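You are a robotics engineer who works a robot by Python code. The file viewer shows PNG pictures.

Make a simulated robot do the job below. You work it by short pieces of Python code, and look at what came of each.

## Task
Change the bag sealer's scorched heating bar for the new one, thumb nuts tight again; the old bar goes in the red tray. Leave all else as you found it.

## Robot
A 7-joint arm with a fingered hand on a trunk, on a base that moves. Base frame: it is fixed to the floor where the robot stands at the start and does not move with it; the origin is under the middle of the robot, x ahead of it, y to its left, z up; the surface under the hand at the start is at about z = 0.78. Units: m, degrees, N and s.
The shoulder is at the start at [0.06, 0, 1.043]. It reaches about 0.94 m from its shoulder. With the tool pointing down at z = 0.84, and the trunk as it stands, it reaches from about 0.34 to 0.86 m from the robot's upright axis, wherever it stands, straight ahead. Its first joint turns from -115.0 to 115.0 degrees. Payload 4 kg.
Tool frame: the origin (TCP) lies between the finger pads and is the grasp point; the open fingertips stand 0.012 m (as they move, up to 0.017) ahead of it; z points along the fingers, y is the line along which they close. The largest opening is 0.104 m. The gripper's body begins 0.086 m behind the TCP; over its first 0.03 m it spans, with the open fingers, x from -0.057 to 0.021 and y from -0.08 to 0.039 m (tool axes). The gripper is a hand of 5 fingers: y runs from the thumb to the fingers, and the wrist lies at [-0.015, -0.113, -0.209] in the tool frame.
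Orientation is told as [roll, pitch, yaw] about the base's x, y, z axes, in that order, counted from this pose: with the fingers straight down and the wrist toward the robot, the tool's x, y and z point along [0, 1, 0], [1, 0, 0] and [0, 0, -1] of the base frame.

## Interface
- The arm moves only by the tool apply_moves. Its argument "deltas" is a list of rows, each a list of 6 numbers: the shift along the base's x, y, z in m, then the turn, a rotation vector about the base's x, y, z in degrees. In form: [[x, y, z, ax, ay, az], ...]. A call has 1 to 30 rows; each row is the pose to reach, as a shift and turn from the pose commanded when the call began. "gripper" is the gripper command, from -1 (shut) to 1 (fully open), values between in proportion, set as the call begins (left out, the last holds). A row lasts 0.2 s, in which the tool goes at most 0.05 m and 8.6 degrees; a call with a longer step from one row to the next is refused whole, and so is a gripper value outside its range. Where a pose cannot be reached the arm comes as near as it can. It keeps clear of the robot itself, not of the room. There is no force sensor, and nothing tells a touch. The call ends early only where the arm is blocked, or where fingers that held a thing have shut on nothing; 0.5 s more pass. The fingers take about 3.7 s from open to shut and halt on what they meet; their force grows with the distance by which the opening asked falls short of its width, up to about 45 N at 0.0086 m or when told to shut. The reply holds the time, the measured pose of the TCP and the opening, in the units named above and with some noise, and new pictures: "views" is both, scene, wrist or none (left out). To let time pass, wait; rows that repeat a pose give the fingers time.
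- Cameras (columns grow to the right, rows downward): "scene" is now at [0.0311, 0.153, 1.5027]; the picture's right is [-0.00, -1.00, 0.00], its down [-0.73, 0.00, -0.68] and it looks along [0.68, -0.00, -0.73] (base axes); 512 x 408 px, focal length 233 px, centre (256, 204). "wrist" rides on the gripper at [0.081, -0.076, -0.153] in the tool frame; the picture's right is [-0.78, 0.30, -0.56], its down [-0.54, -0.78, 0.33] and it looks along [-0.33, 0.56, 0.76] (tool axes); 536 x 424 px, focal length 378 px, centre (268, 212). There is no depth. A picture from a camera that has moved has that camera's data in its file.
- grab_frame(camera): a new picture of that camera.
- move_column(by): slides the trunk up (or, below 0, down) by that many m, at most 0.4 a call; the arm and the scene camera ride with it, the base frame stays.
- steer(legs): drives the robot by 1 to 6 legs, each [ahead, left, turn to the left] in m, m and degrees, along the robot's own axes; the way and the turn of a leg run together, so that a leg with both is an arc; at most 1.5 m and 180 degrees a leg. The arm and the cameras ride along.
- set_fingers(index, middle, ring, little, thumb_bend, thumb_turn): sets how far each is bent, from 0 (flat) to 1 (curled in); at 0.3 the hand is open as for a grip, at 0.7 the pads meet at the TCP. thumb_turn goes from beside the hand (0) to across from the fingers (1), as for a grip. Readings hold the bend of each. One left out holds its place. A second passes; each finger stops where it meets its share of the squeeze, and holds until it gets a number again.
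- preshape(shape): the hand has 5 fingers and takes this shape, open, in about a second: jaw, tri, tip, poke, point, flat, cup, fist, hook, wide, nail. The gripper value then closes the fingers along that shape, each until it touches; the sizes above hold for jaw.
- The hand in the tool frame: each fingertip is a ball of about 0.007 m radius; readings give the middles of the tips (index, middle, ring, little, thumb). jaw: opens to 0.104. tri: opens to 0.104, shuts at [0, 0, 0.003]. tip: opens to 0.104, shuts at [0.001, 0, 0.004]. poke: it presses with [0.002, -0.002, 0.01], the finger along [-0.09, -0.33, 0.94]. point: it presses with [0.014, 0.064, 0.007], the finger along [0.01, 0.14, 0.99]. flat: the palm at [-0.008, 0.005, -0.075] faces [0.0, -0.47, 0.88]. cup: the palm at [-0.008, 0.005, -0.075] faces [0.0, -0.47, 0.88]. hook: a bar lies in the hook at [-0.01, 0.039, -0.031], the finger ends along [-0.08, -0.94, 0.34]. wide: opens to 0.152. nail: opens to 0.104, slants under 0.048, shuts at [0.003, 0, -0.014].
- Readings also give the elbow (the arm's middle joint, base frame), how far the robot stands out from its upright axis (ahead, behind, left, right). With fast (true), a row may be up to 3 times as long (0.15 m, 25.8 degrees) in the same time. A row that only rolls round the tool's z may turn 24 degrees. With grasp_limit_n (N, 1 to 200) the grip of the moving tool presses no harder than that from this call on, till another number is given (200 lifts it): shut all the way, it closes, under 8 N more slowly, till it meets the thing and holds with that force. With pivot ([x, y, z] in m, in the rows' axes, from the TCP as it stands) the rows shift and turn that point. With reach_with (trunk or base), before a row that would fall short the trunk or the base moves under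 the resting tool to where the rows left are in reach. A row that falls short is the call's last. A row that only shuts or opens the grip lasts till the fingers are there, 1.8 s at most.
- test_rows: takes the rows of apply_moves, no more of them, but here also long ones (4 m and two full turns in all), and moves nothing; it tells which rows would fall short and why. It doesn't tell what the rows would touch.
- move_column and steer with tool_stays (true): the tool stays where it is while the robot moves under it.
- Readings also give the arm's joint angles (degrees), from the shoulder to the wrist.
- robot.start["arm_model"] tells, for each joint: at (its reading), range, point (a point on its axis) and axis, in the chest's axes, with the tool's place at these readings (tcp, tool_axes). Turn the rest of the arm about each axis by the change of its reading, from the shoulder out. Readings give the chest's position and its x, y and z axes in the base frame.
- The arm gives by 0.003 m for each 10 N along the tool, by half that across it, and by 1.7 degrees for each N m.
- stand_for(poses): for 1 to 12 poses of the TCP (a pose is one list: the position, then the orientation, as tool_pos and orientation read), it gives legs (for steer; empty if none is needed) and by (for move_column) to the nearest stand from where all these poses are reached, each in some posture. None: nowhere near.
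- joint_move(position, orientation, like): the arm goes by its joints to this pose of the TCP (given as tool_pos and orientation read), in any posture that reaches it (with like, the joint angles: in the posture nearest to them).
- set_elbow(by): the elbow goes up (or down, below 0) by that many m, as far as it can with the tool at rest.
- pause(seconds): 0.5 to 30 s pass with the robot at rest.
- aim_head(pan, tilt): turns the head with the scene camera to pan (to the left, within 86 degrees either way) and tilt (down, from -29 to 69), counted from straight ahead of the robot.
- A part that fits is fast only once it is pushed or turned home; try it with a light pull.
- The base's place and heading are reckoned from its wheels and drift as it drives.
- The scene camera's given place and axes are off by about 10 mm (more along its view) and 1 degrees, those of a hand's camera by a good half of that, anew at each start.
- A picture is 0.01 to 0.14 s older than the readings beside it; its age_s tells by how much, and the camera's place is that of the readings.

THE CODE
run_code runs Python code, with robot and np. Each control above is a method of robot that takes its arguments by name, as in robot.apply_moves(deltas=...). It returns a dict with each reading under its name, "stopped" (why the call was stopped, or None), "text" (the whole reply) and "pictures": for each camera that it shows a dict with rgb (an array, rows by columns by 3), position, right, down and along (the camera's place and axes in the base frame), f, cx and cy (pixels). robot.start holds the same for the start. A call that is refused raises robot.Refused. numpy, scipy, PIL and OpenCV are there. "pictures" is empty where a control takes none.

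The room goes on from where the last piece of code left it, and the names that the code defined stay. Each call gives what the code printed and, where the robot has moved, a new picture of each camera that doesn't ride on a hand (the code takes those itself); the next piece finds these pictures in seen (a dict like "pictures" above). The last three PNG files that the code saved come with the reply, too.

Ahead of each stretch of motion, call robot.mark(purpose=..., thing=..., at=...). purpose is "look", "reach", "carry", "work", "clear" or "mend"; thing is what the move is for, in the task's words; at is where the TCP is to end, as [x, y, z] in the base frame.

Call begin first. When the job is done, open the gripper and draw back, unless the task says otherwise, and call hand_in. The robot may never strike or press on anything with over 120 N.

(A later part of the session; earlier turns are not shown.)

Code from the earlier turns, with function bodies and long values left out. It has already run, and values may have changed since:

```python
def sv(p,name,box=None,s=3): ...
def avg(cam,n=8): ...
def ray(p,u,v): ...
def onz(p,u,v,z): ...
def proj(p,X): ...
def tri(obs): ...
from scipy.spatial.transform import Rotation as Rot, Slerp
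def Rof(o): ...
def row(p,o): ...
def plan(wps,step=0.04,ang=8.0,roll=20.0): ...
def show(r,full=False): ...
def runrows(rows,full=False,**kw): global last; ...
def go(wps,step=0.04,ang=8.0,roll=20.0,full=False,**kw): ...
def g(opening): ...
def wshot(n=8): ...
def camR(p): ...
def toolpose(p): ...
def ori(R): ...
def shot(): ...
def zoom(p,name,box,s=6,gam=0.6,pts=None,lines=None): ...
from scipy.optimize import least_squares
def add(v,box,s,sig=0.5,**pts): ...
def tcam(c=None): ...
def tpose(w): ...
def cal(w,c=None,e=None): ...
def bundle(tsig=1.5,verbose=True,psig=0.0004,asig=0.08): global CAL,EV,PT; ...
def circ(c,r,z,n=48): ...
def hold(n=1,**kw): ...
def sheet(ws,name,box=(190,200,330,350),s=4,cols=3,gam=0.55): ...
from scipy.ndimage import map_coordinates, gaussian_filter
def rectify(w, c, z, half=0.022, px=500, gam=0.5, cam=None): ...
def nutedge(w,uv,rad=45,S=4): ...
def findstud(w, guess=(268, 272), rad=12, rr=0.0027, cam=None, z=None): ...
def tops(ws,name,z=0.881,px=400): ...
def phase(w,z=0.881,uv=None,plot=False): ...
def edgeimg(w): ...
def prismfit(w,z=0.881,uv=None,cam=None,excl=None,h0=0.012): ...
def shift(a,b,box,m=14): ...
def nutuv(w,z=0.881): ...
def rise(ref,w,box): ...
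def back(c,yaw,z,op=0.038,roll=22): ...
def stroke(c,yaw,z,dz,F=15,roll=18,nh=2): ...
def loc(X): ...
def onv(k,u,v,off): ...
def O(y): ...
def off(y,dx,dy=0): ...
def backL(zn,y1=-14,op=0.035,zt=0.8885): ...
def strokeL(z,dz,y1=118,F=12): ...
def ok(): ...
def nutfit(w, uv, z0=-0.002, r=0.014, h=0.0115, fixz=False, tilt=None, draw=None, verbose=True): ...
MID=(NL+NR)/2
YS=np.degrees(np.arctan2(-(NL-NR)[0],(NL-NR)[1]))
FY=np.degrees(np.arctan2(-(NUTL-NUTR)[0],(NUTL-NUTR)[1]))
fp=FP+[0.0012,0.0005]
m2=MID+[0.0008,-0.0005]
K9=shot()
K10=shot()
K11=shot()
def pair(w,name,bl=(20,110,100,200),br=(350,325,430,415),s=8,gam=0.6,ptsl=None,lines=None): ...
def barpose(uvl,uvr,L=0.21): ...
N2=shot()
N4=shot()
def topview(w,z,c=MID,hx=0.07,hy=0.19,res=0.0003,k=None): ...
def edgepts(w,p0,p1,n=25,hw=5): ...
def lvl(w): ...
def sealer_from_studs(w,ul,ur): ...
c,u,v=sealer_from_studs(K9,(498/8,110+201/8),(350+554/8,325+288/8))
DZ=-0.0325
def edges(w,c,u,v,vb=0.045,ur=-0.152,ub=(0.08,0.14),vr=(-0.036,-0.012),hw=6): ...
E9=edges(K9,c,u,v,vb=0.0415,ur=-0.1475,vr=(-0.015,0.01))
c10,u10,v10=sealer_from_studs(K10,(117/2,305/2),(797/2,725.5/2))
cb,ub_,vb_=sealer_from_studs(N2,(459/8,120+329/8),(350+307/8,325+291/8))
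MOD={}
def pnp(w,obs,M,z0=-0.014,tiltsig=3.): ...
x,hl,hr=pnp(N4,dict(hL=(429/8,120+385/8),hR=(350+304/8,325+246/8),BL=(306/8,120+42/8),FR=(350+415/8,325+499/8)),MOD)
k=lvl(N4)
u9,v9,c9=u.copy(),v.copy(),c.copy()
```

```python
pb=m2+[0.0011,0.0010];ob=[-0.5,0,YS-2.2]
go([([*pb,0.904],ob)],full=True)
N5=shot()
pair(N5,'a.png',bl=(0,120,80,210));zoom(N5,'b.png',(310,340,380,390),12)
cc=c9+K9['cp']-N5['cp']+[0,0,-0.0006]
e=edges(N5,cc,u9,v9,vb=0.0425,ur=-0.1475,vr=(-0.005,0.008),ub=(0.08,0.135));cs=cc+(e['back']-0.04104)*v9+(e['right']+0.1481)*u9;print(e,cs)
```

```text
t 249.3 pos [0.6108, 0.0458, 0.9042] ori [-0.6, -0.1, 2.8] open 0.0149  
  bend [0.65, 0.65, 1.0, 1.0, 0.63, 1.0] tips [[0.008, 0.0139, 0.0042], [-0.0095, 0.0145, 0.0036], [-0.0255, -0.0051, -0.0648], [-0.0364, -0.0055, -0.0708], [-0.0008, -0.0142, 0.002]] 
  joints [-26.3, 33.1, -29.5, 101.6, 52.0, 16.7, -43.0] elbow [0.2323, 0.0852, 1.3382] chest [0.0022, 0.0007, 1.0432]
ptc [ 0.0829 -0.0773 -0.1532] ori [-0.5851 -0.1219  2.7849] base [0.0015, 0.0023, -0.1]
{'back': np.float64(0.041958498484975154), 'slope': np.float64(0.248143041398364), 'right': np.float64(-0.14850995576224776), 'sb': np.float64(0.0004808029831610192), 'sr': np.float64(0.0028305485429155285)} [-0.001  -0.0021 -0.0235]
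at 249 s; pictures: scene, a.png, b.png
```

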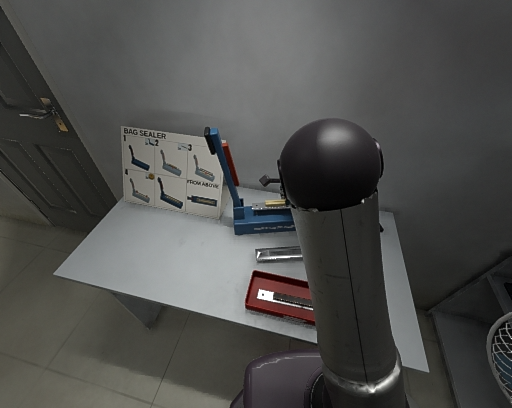

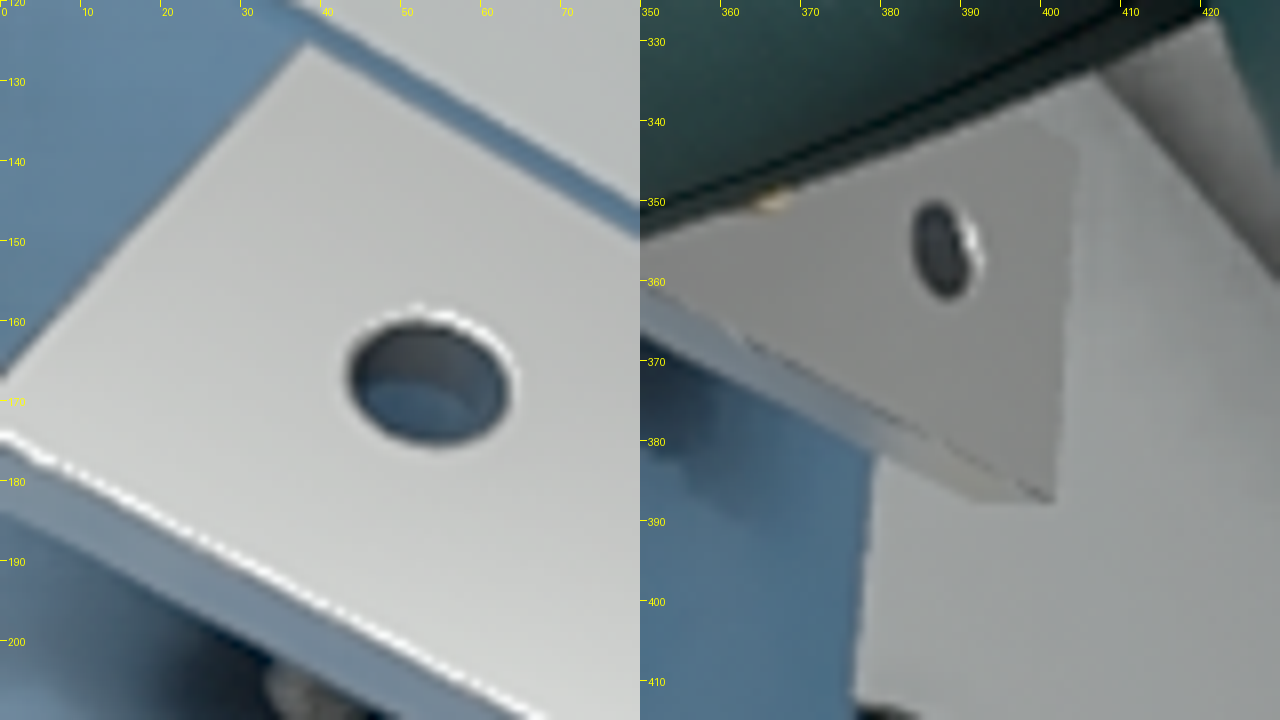

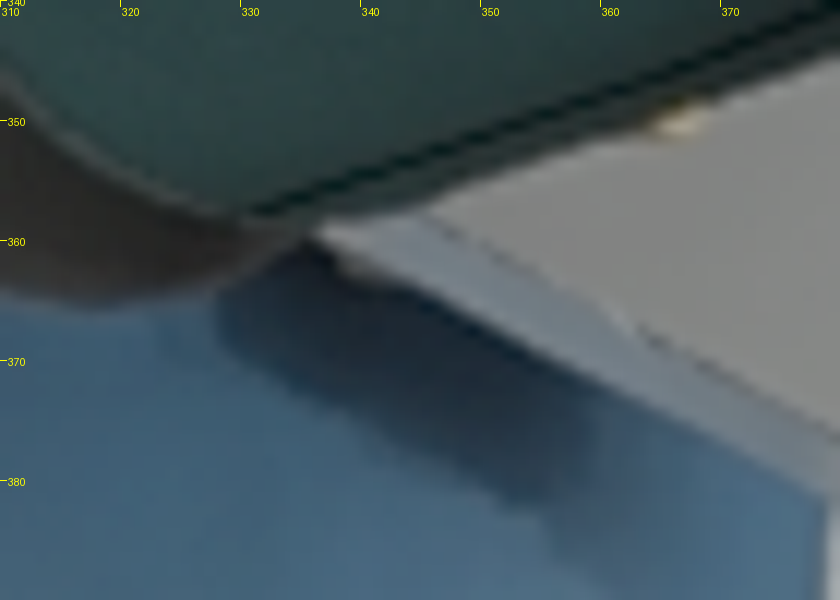

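```python
x,hl,hr=pnp(N5,dict(hL=(431/8,120+381/8),hR=(350+305/8,325+248/8),BL=(308/8,120+39/8),FR=(350+417/8,325+502/8)),MOD);print(hl,hr)
k=lvl(N5)
e=edges(N5,cc,u9,v9,vb=0.042,ur=-0.1485,vr=(-0.005,0.004),ub=(0.105,0.135),hw=3);cs=cc+(e['back']-0.04104)*v9+(e['right']+0.1481)*u9;print(e,cs)
print(cs+0.105*u9,cs-0.105*u9)
ln=[proj(k,circ(cs+s*0.105*u9,0.003,cs[2]+dz)) for s in (1,-1) for dz in (0,-0.031)]+[proj(k,circ(h,0.0039,h[2]+dz)) for h in (hl,hr) for dz in (0,-0.008)]
pair(N5,'a.png',bl=(15,150,85,225),br=(325,325,400,400),s=10,lines=ln)
```

```text
pose [ -0.22  -2.4  -12.83] [0.14 1.15 4.67] rms 0.13 sd [0.26 0.26 0.51 0.4  1.16 0.19]
[-0.0088  0.1022 -0.0126] [ 0.0083 -0.1071 -0.0131]
{'back': np.float64(0.04192252264364392), 'slope': np.float64(-0.10172486716400239), 'right': np.float64(-0.14864279036525427), 'sb': np.float64(3.230441501430398e-05), 'sr': np.float64(0.0012517331622741731)} [-0.001  -0.0022 -0.0235]
[-0.01    0.1024 -0.0235] [ 0.008  -0.1068 -0.0235]
at 249 s; pictures: a.png
```

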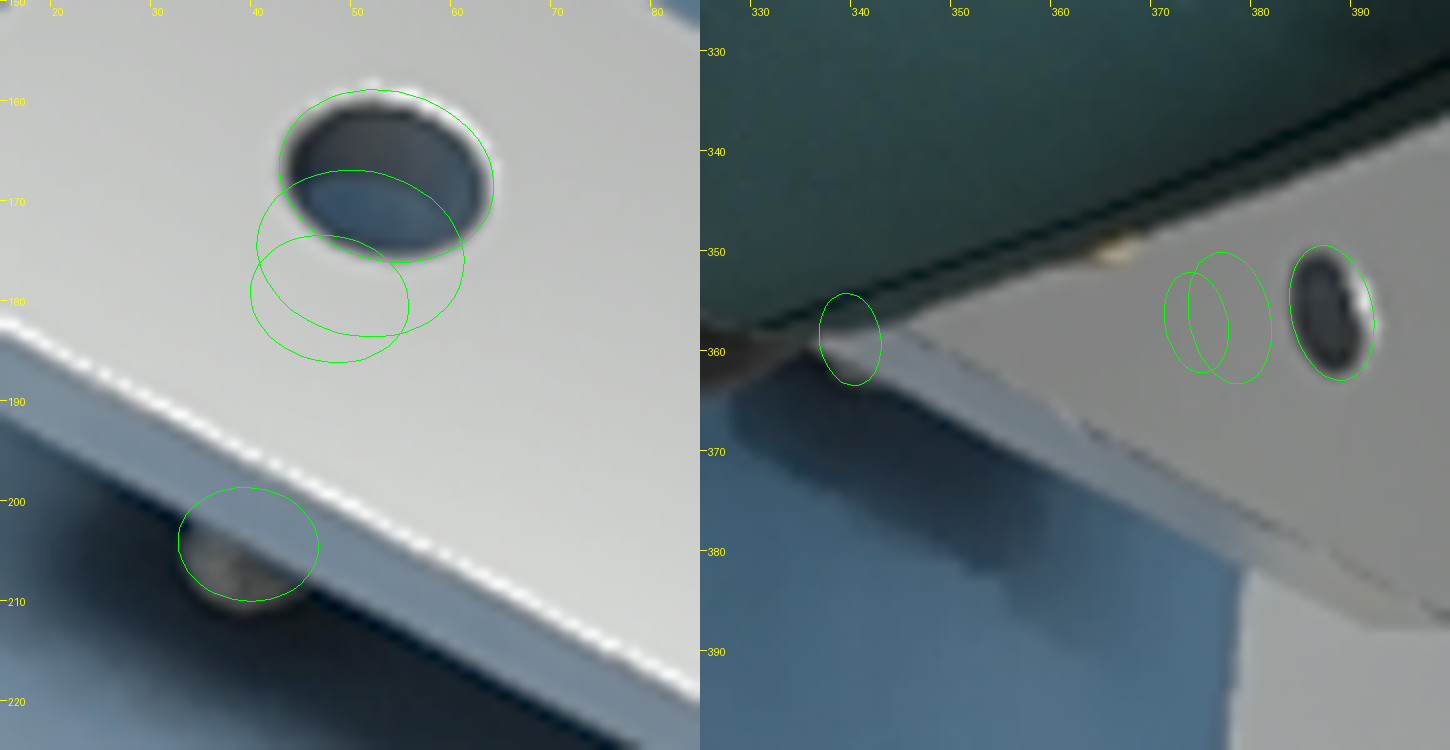

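```python
pb=pb+[-0.0007,0.0002];ob=[-0.5,0,YS-1.95]
go([([*pb,0.9035],ob),([*pb,0.8935],ob,0.002)],full=True)
N6=shot()
pair(N6,'a.png',bl=(0,120,80,210))
```

```text
t 250.8 pos [0.6117, 0.0473, 0.8962] ori [-0.5, -0.1, 2.8] open 0.0144  
  bend [0.65, 0.65, 1.0, 1.0, 0.63, 1.0] tips [[0.008, 0.0139, 0.0042], [-0.0108, 0.0145, 0.0035], [-0.0255, -0.0051, -0.0648], [-0.0364, -0.0055, -0.0708], [-0.0008, -0.0142, 0.002]] 
  joints [-24.6, 33.7, -27.3, 101.8, 53.3, 15.3, -44.7] elbow [0.2362, 0.0799, 1.3347] chest [0.002, 0.0003, 1.0432]
ptc [ 0.0796 -0.078  -0.1523] ori [-0.4346 -0.198   2.7411] base [0.0015, 0.0023, -0.1]
at 251 s; pictures: scene, a.png
```

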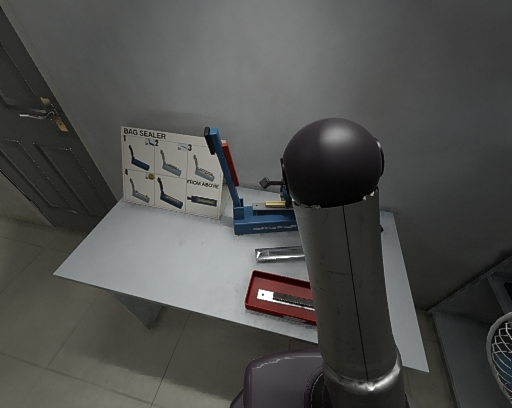

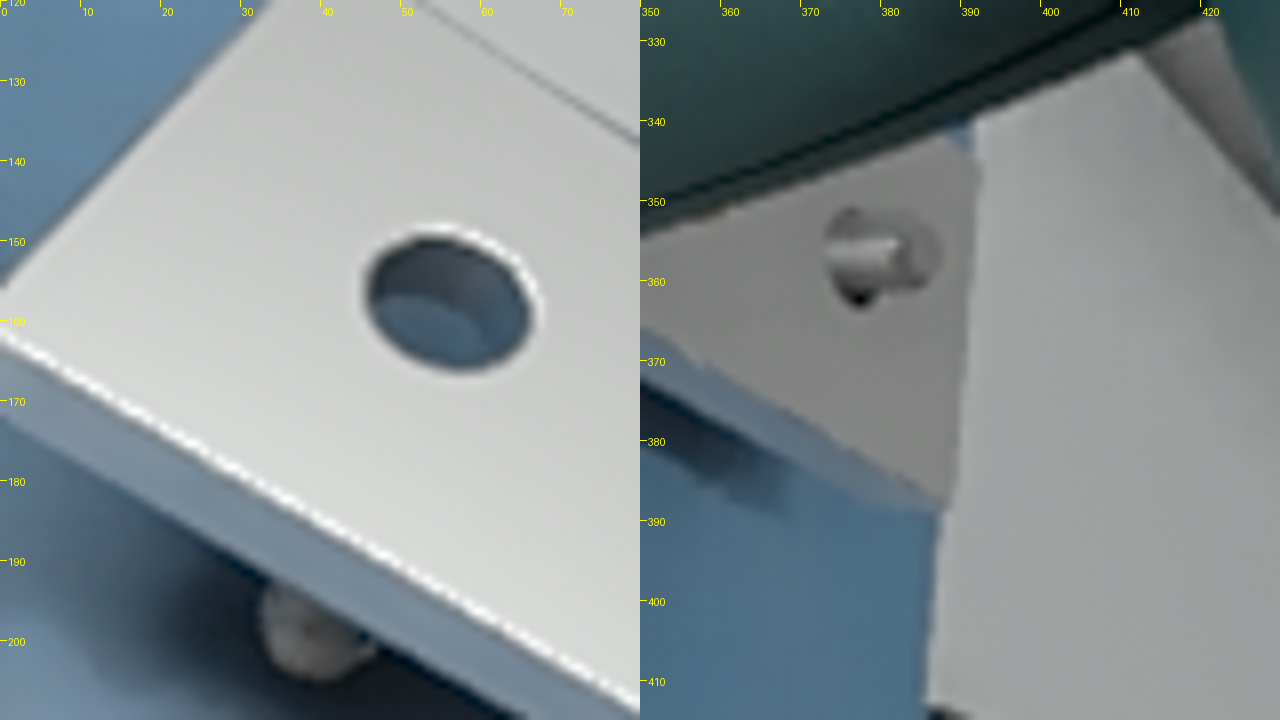

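```python
zoom(N6,'b.png',(0,95,100,215),8)
x,hl,hr=pnp(N6,dict(hL=(450/8,120+301/8),hR=(350+216/8,325+258/8),FR=(350+309/8,325+511/8),BR=(350+341/8,325+160/8)),MOD,tiltsig=6);print(hl,hr)
k=lvl(N6);cc=c9+K9['cp']-N6['cp']+[0,0,-0.0008]
e=edges(N6,cc,u9,v9,vb=0.0415,ur=-0.1485,vr=(-0.012,0.0),ub=(0.13,0.15),hw=3);cs=cc+(e['back']-0.04104)*v9+(e['right']+0.1481)*u9;print(e,cs)
print(cs+0.105*u9,cs-0.105*u9)
hl2=onz(k,450/8,120+301/8,cs[2]+0.008);print('hole if resting on stud',hl2)
ln=[proj(k,circ(cs+s*0.105*u9,0.003,cs[2]+dz)) for s in (1,-1) for dz in (0,-0.031)]+[proj(k,circ(h,0.0039,h[2]+dz)) for h in (hl2,hr) for dz in (0,-0.008)]
pair(N6,'a.png',bl=(15,140,85,215),br=(325,325,400,400),s=10,lines=ln)
```

```text
pose [  0.16  -1.23 -14.08] [3.8  0.58 3.86] rms 0.21 sd [0.78 0.44 1.59 0.91 0.74 0.44]
[-0.0068  0.1033 -0.0071] [ 0.0071 -0.1058 -0.021 ]
{'back': np.float64(0.04011784047965425), 'slope': np.float64(1.9295687405589135), 'right': np.float64(-0.14580174734705473), 'sb': np.float64(0.00044319427621267063), 'sr': np.float64(0.0005658622785057204)} [-0.0024  0.0003 -0.0132]
[-0.0114  0.1049 -0.0132] [ 0.0067 -0.1044 -0.0132]
hole if resting on stud [-0.0078  0.1029 -0.0052]
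at 251 s; pictures: b.png, a.png
```

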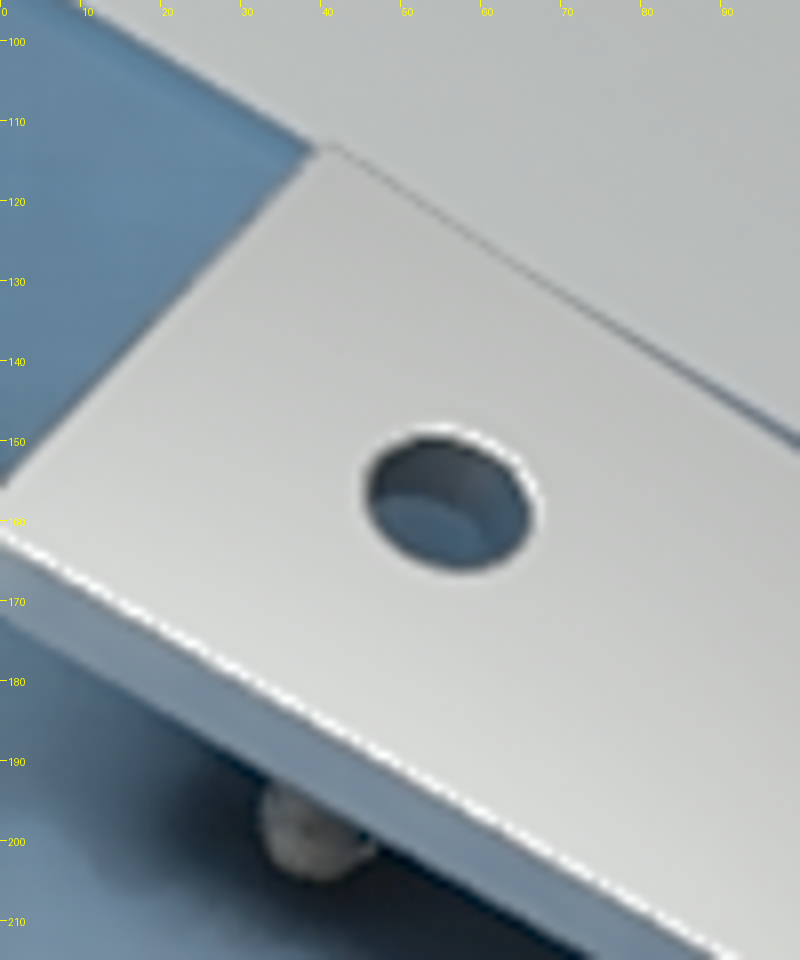

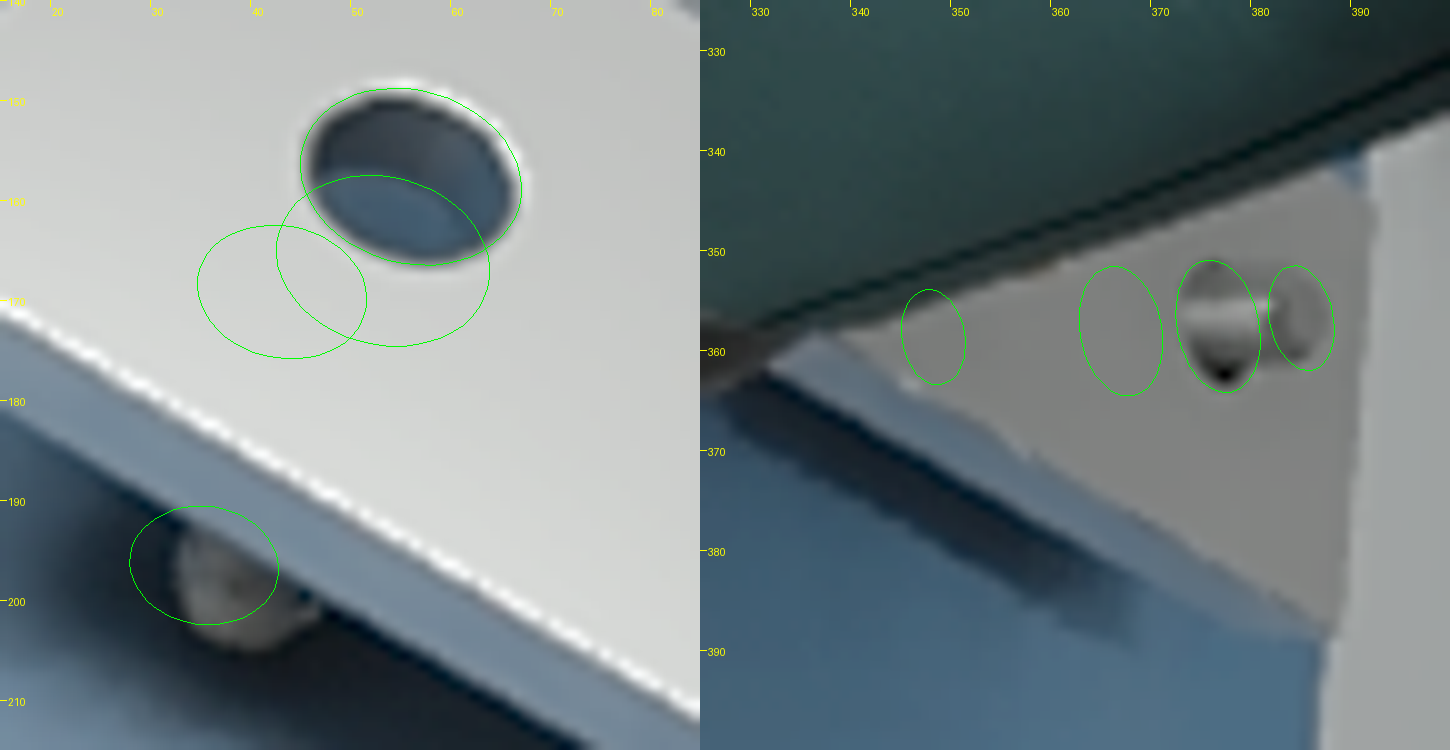

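```python
for Ls in (0.031,0.032):
  for zt in (-0.0135,-0.0145,-0.0155):
    a=onz(k,39.8,199,zt-Ls);b=onz(k,384.3,356.3,zt);h=onz(k,450/8,120+301/8,zt+0.008)
    print(Ls,zt,'span',round(np.linalg.norm((a-b)[:2]),4),'yaw',round(np.degrees(np.arctan2(b[0]-a[0],a[1]-b[1])),2),'stud-hole(bottom)',np.round((a-h-[0,0.0005,0])[:2]*1e3,1))
```

```text
0.031 -0.0135 span 0.2074 yaw 4.97 stud-hole(bottom) [-3.6 -0.7]
0.031 -0.0145 span 0.2087 yaw 4.99 stud-hole(bottom) [-3.7 -0.7]
0.031 -0.0155 span 0.2099 yaw 5.01 stud-hole(bottom) [-3.8 -0.8]
0.032 -0.0135 span 0.2076 yaw 4.86 stud-hole(bottom) [-3.2 -0.5]
0.032 -0.0145 span 0.2088 yaw 4.88 stud-hole(bottom) [-3.3 -0.6]
0.032 -0.0155 span 0.2101 yaw 4.9 stud-hole(bottom) [-3.4 -0.6]
at 251 s; pictures: none, as the robot has not moved
```

```python
robot.mark(purpose='carry',thing='new heating bar',at=[*(pb+[-0.0018,-0.0004]),0.8715])
pb=pb+[-0.0018,-0.0004];ob=[-0.6,0,ob[2]+0.9]
go([([*(pb+[0.0009,0.0002]),0.8935],[-0.55,0,ob[2]-0.45]),([*pb,0.8935],ob)],full=True)
N7=shot()
pair(N7,'a.png',bl=(15,140,85,215),br=(340,325,415,400),s=10)
```

```text
t 251.5 pos [0.6085, 0.0465, 0.8928] ori [-0.6, 0.0, 4.0] open 0.0144  
  bend [0.65, 0.65, 1.0, 1.0, 0.63, 1.0] tips [[0.008, 0.0139, 0.0042], [-0.0108, 0.0145, 0.0035], [-0.0255, -0.0051, -0.0648], [-0.0364, -0.0055, -0.0708], [-0.0008, -0.0142, 0.002]] 
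  joints [-23.1, 33.4, -25.6, 102.1, 53.7, 15.1, -46.7] elbow [0.2342, 0.0753, 1.3375] chest [0.0022, 0.0007, 1.0431]
ptc [ 0.083  -0.0762 -0.1542] ori [-0.3559 -0.0181  3.9479] base [0.0015, 0.0023, -0.1]
at 252 s; pictures: scene, a.png
```

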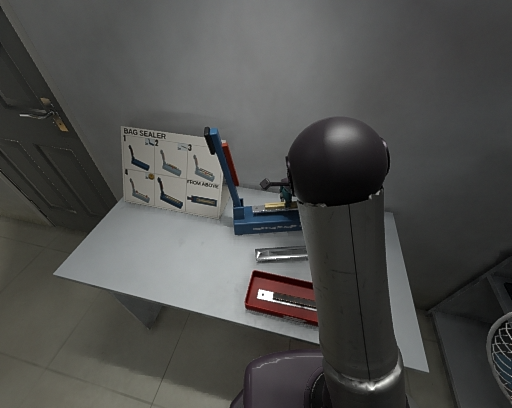

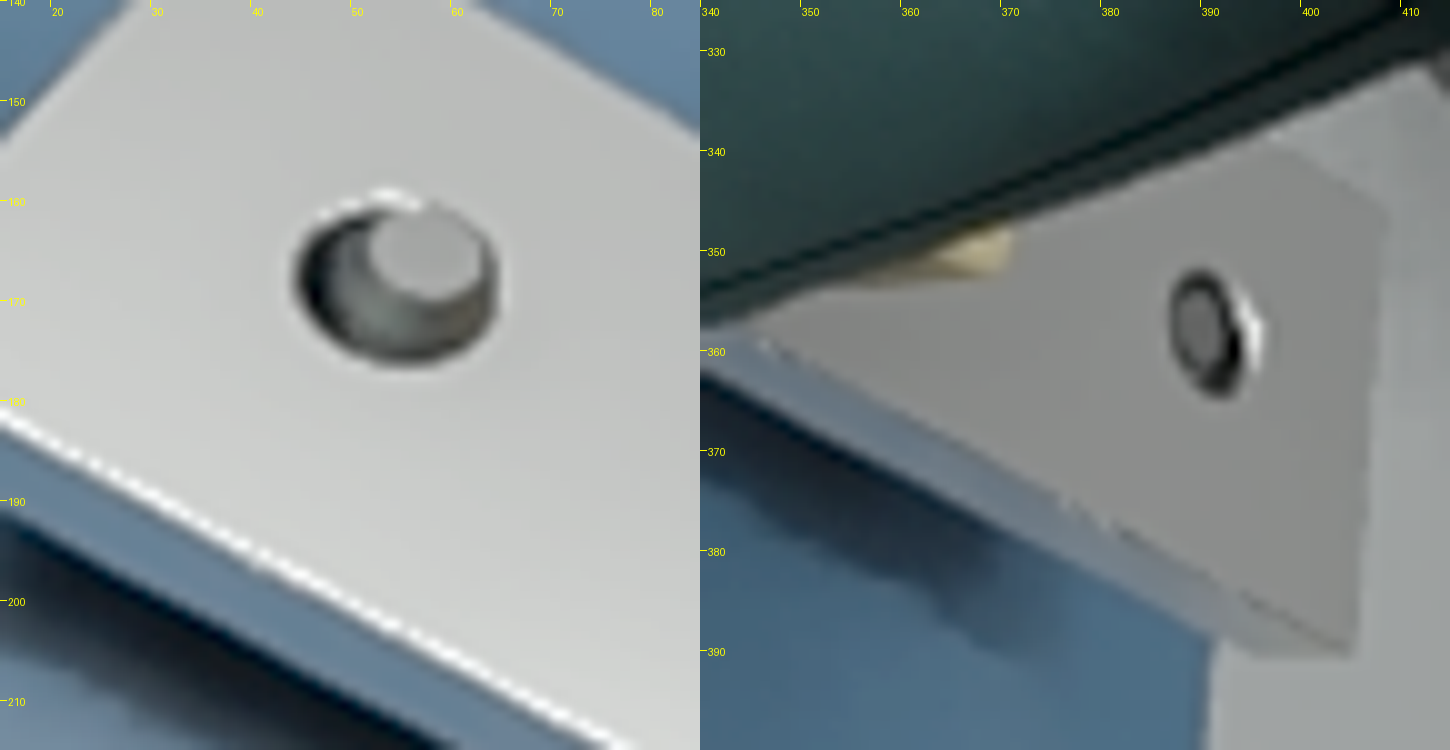

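```python
pb=pb+[0.0006,0.0];ob=[0,0,ob[2]]
go([([*pb,0.8700],ob,0.004)],full=True)
N8=shot()
pair(N8,'a.png',bl=(0,110,80,200));sv(N8,'b.png',None,1.5)
```

```text
t 253.1 pos [0.6112, 0.0463, 0.8711] ori [-0.1, -0.1, 4.0] open 0.0144  
  bend [0.65, 0.65, 1.0, 1.0, 0.63, 1.0] tips [[0.008, 0.0139, 0.0042], [-0.0108, 0.0145, 0.0035], [-0.0255, -0.0051, -0.0648], [-0.0364, -0.0055, -0.0708], [-0.0008, -0.0142, 0.002]] 
  joints [-17.1, 35.1, -18.2, 102.5, 57.4, 11.1, -52.2] elbow [0.252, 0.0608, 1.3311] chest [0.0019, 0.0006, 1.0433]
ptc [ 0.0818 -0.0773 -0.1514] ori [ 0.0129 -0.1107  3.8774] base [0.0015, 0.0023, -0.1]
at 253 s; pictures: scene, a.png, b.png
```

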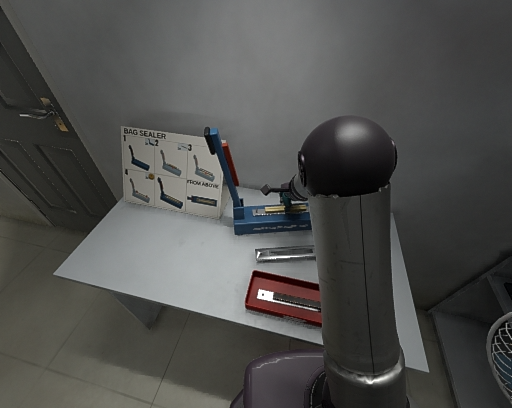

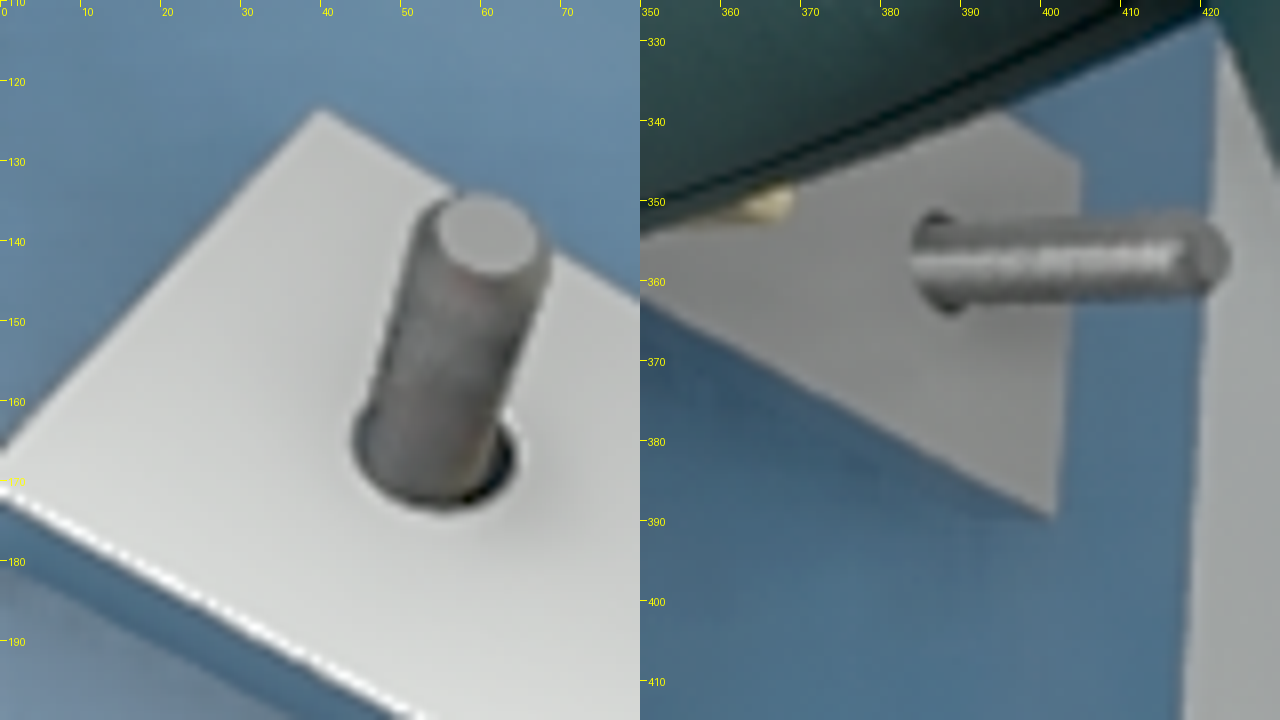

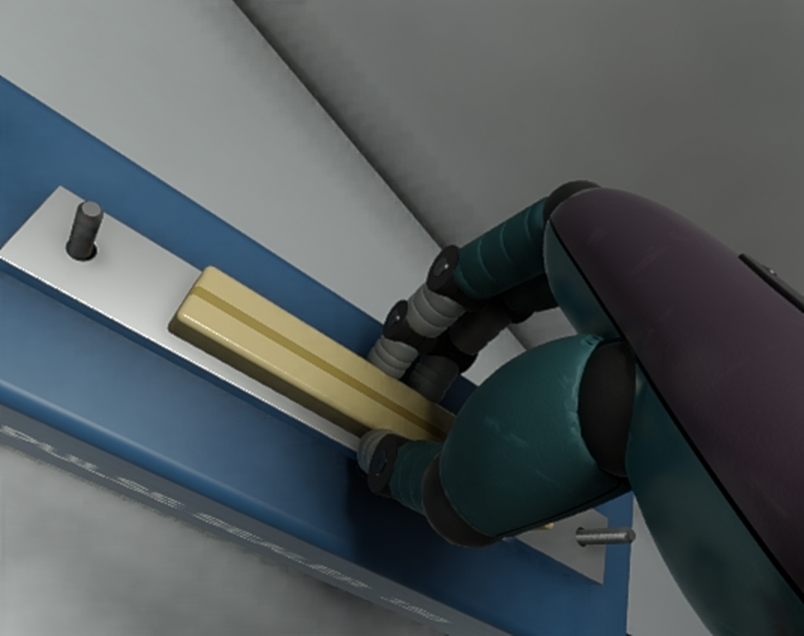

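```python
robot.mark(purpose='clear',thing='new heating bar',at=[*pb,0.90])
hold(1,gripper=g(0.034))
N9=shot()
robot.mark(purpose='reach',thing='clamp frame over the heating bar',at=[*fp,0.802])
go([([*pb,0.895],ob,0.013),([0.57,0.042,0.905],YS),([0.50,0.036,0.885],FY),([0.474,0.034,0.85],FY),([*fp,0.825],FY,0.025),([*fp,0.8022],FY,0.01)],gripper=g(0.058),full=True)
P1=shot();sv(N9,'a.png',None,1.5);sv(P1,'b.png',None,1.5);pair(P1,'c.png',bl=(20,85,100,175),br=(365,330,445,420))
```

```text
t 254.5 pos [0.6095, 0.0453, 0.8689] ori [-0.1, 0.0, 3.8] open 0.0348  
ptc [ 0.0823 -0.0759 -0.1542] ori [-0.0404 -0.0705  3.8344] base [0.0015, 0.0023, -0.1]
t 258.0 pos [0.4697, 0.0339, 0.8033] ori [0.1, -0.1, 5.9] open 0.0567  
  bend [0.48, 0.48, 0.95, 0.96, 0.49, 1.0] tips [[0.0079, 0.0362, 0.0041], [-0.008, 0.036, 0.0038], [-0.0252, -0.0073, -0.0548], [-0.0366, -0.0083, -0.0614], [-0.0007, -0.0368, 0.0025]] 
  joints [37.0, 40.1, 42.8, 129.5, 40.4, -25.2, -59.5] elbow [0.2427, -0.1348, 1.3095] chest [0.0015, 0.0009, 1.0422]
ptc [ 0.0805 -0.076  -0.153 ] ori [ 0.1519 -0.2899  5.8217] base [0.0015, 0.0023, -0.1]
at 258 s; pictures: scene, a.png, b.png, c.png
```

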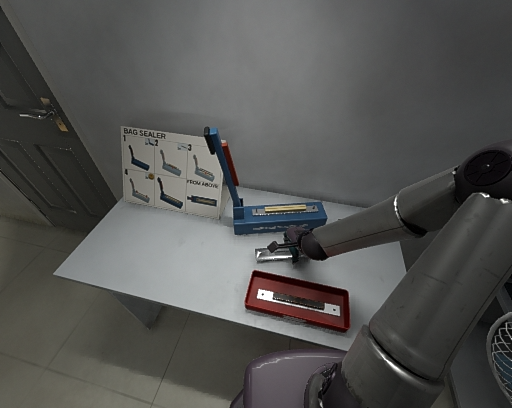

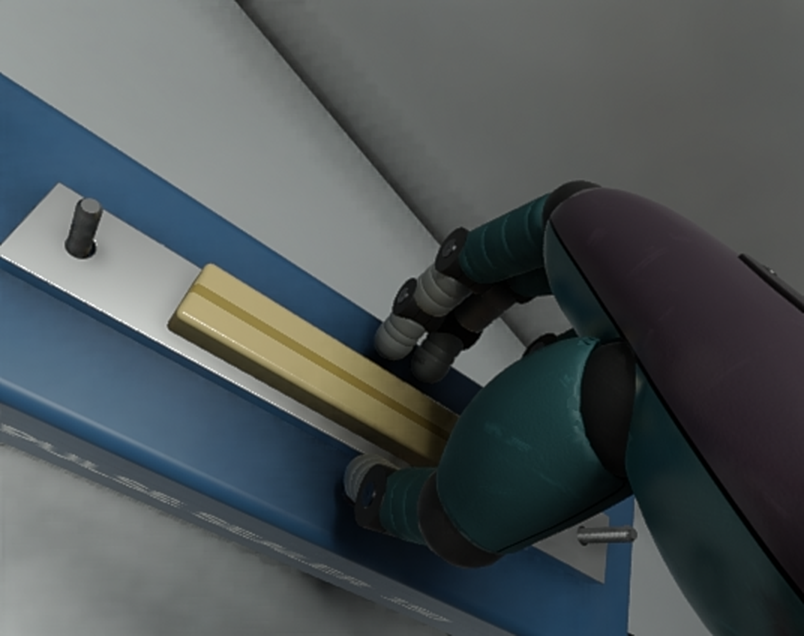

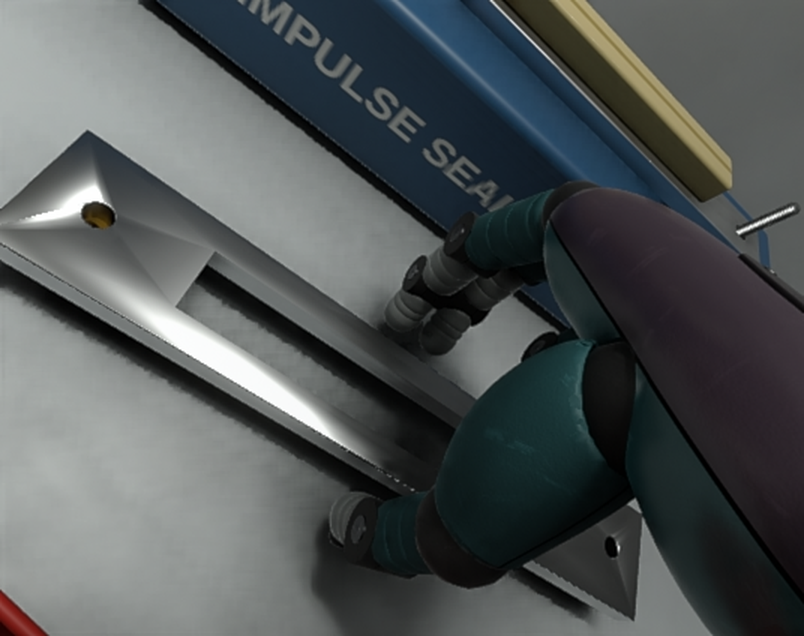

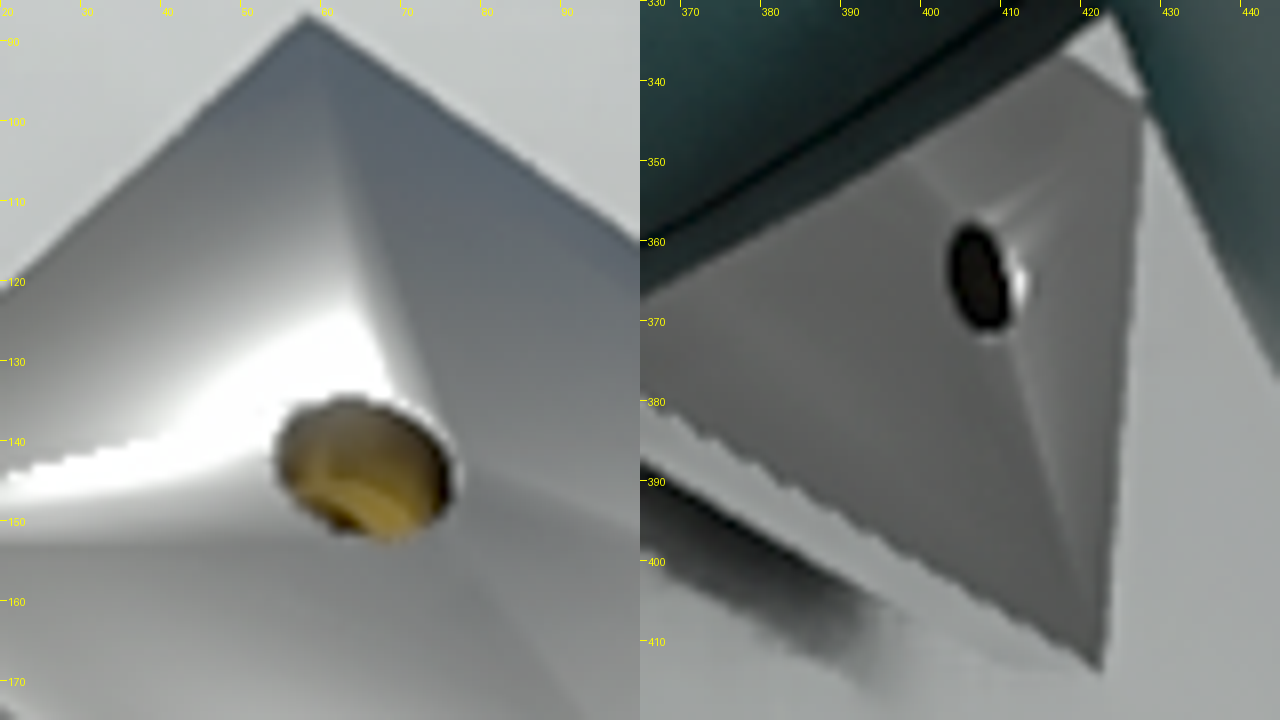

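```python
k=lvl(P1);cb,ub_,vb_=sealer_from_studs(P1,(20+367/8,85+467/8),(365+344/8,330+279/8));print(cb,np.degrees(np.arctan2(vb_[1],vb_[0])))
FM={'hL':MOD['hL'],'hR':MOD['hR']}
for nm,q in dict(BL=(20+307/8,85+13/8),FR=(365+463/8,330+677/8),BR=(365+506/8,330+103/8)).items():
    X=onz(k,*q,cb[2])-cb;FM[nm]=np.array([X@ub_,X@vb_,0]);print(nm,FM[nm])
print('studs at N8',sealer_from_studs(N8,(487/8,110+236/8),(350+569/8,325+256/8)),N8['cp'])
hold(1,gripper=-1,grasp_limit_n=20,full=True)
robot.mark(purpose='carry',thing='clamp frame over the heating bar',at=[*m2,0.867])
pf=MID+[0.0012,0.0005]
go([([*fp,0.815],FY,0.006),([0.474,0.034,0.85],FY,0.02),([0.50,0.036,0.895],FY,0.028),([0.56,0.042,0.912],YS,0.028),([pf[0]-0.008,pf[1],0.908],YS,0.02),([*pf,0.903],YS,0.01),([*pf,0.896],YS,0.004)],full=True)
P2=shot();sv(P2,'b.png',None,2);pair(P2,'c.png',bl=(20,80,100,170),br=(360,330,440,420))
```

```text
[-0.0001 -0.0019  0.0009] 4.476292271884043
BL [0.1215 0.0204 0.    ]
FR [-0.121  -0.0213  0.    ]
BR [-0.1213  0.0207  0.    ]
studs at N8 (array([-0.0006, -0.0014,  0.01  ]), array([-0.0861,  0.9963,  0.    ]), array([0.9963, 0.0861, 0.    ])) [0.6091 0.0456 0.87  ]
t 259.8 pos [0.4704, 0.0324, 0.8023] ori [0.1, -0.1, 5.9] open 0.0339  
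  bend [0.57, 0.58, 0.99, 1.0, 0.55, 1.0] tips [[0.0077, 0.0244, 0.0046], [-0.0087, 0.0235, 0.0041], [-0.0252, -0.0073, -0.061], [-0.0359, -0.0076, -0.0664], [-0.0001, -0.0277, 0.0036]] 
  joints [37.0, 40.3, 42.7, 129.4, 40.3, -25.2, -59.5] elbow [0.2408, -0.1359, 1.3111] chest [0.0016, 0.0009, 1.0421]
t 264.0 pos [0.6096, 0.0469, 0.8943] ori [0.0, 0.1, 4.9] open 0.0326  
  bend [0.57, 0.57, 1.0, 1.0, 0.55, 1.0] tips [[0.0077, 0.0244, 0.0046], [-0.0079, 0.0248, 0.0044], [-0.0254, -0.0053, -0.0645], [-0.037, -0.006, -0.0701], [0.0, -0.0265, 0.0024]] 
  joints [-22.4, 33.3, -25.5, 101.8, 55.6, 16.4, -49.4] elbow [0.2377, 0.0721, 1.337] chest [0.0026, 0.0023, 1.0426]
ptc [ 0.0819 -0.0767 -0.1542] ori [0.0798 0.1169 4.8677] base [0.0015, 0.0023, -0.1]
at 264 s; pictures: scene, b.png, c.png
```

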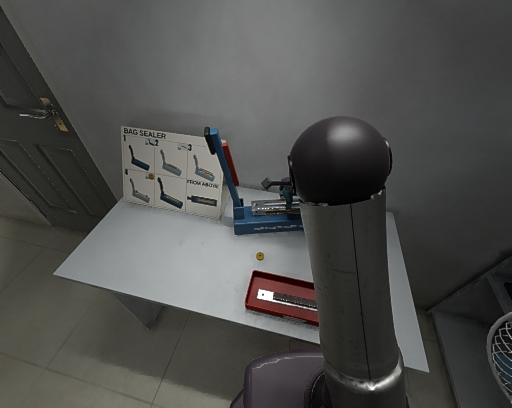

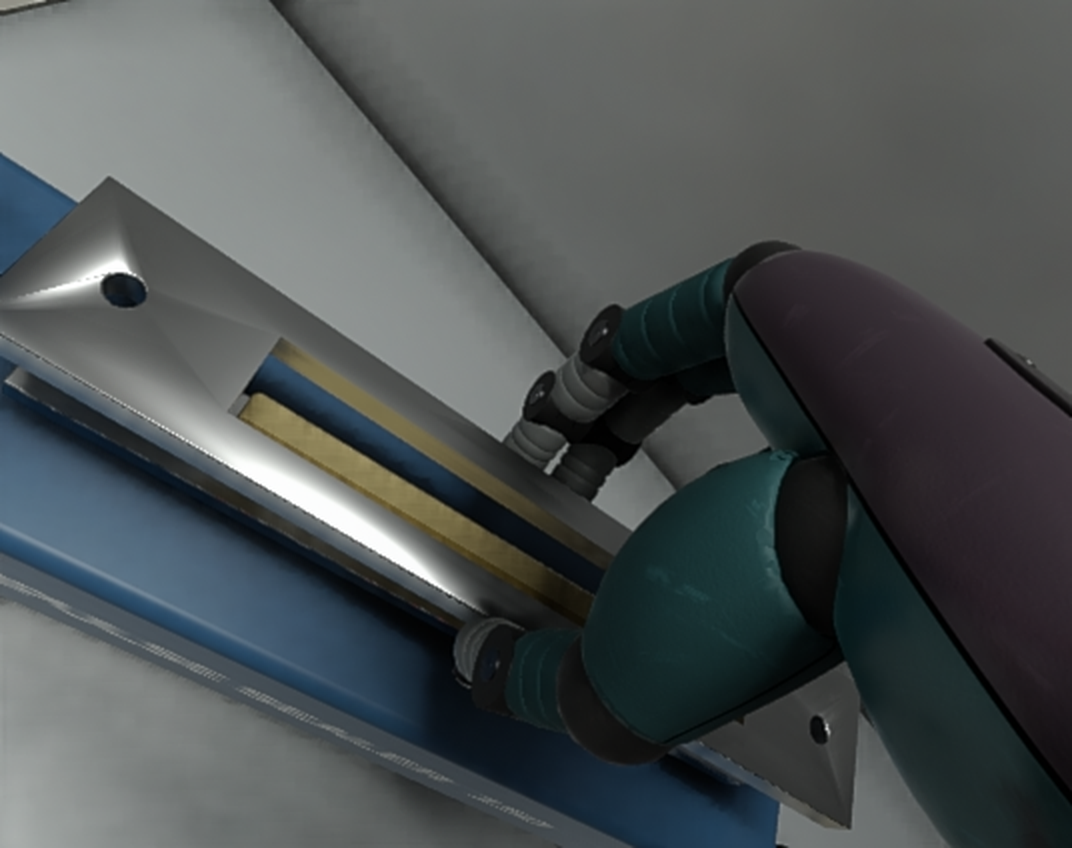

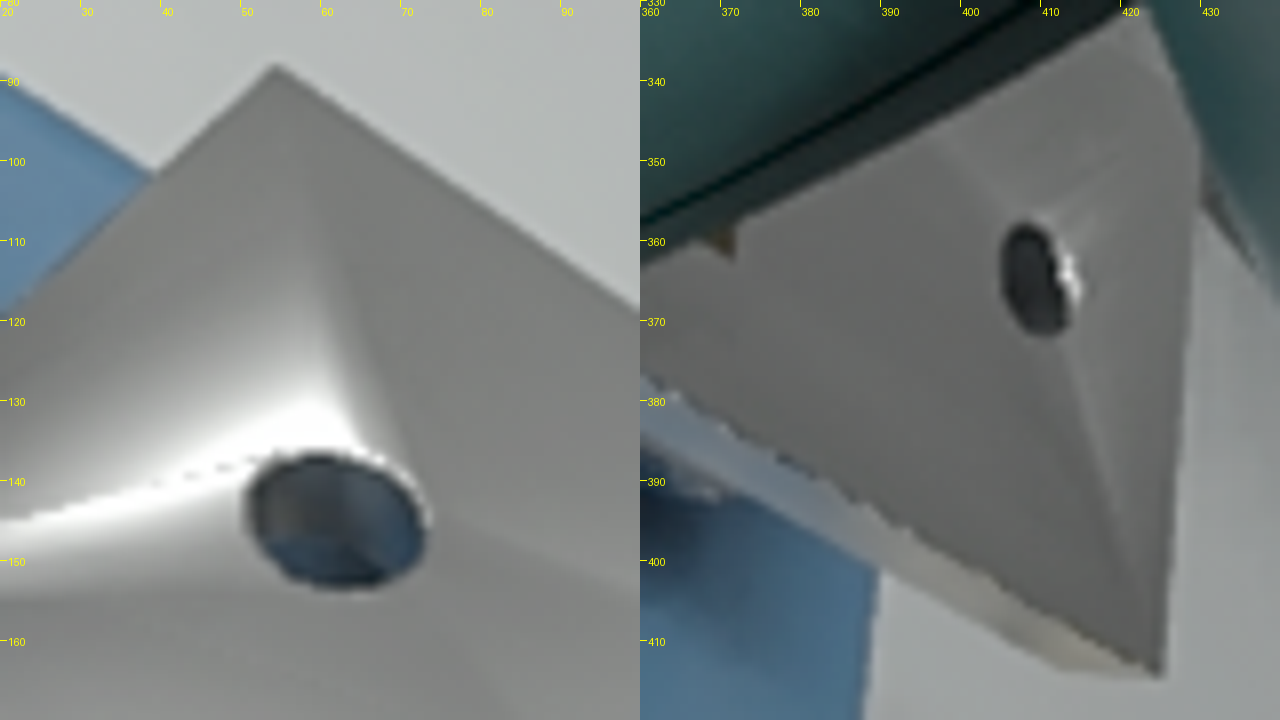

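```python
x,hl,hr=pnp(P2,dict(hL=(20+338/8,80+519/8),hR=(360+400/8,330+279/8),BL=(20+276/8,80+62/8),FR=(360+526/8,330+680/8),BR=(360+566/8,330+108/8)),FM,z0=0);print(hl,hr)
def studs_by_edges(w,dz,ub=(0.135,0.155),vr=(-0.03,-0.018)):
    cc=np.array([-0.0006,-0.0014,0.010])+N8['cp']-w['cp']+[0,0,dz]
    e=edges(w,cc,u9,v9,vb=0.041,ur=-0.1481,vr=vr,ub=ub,hw=5);cs=cc+(e['back']-0.04104)*v9+(e['right']+0.1481)*u9
    return cs,e
k=lvl(P2)
for dz in (0,0.001,0.002):
    cs,e=studs_by_edges(P2,dz);print(dz,cs+0.105*u9,cs-0.105*u9,{a:round(float(b),5) for a,b in e.items()})
    a,b=onz(k,2,190.7,cs[2]-0.0234),onz(k,370,392,cs[2]-0.0234);print('   bar corners',np.linalg.norm(a-b),(a+b)/2+0.0137*v9,np.degrees(np.arctan2(b[0]-a[0],a[1]-b[1])))
pair(P2,'a.png',bl=(0,170,50,215),br=(345,370,395,415),s=12);pair(N9,'b.png',bl=(0,110,80,200))
```

```text
pose [-1.1  -1.3   1.91] [-0.66  0.35  3.76] rms 0.26 sd [0.17 0.21 0.28 0.21 0.36 0.12]
[-0.008   0.1035  0.0007] [ 0.0058 -0.1061  0.0031]
0 [nan nan nan] [nan nan nan] {'back': 0.04359, 'slope': -3.67401, 'right': nan, 'sb': 0.00081, 'sr': nan}
   bar corners nan [nan nan nan] nan
0.001 [nan nan nan] [nan nan nan] {'back': 0.04301, 'slope': -2.89793, 'right': nan, 'sb': 0.00069, 'sr': nan}
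   bar corners nan [nan nan nan] nan
0.002 [nan nan nan] [nan nan nan] {'back': 0.04238, 'slope': -1.91687, 'right': nan, 'sb': 0.0006, 'sr': nan}
   bar corners nan [nan nan nan] nan
at 264 s; pictures: a.png, b.png
```

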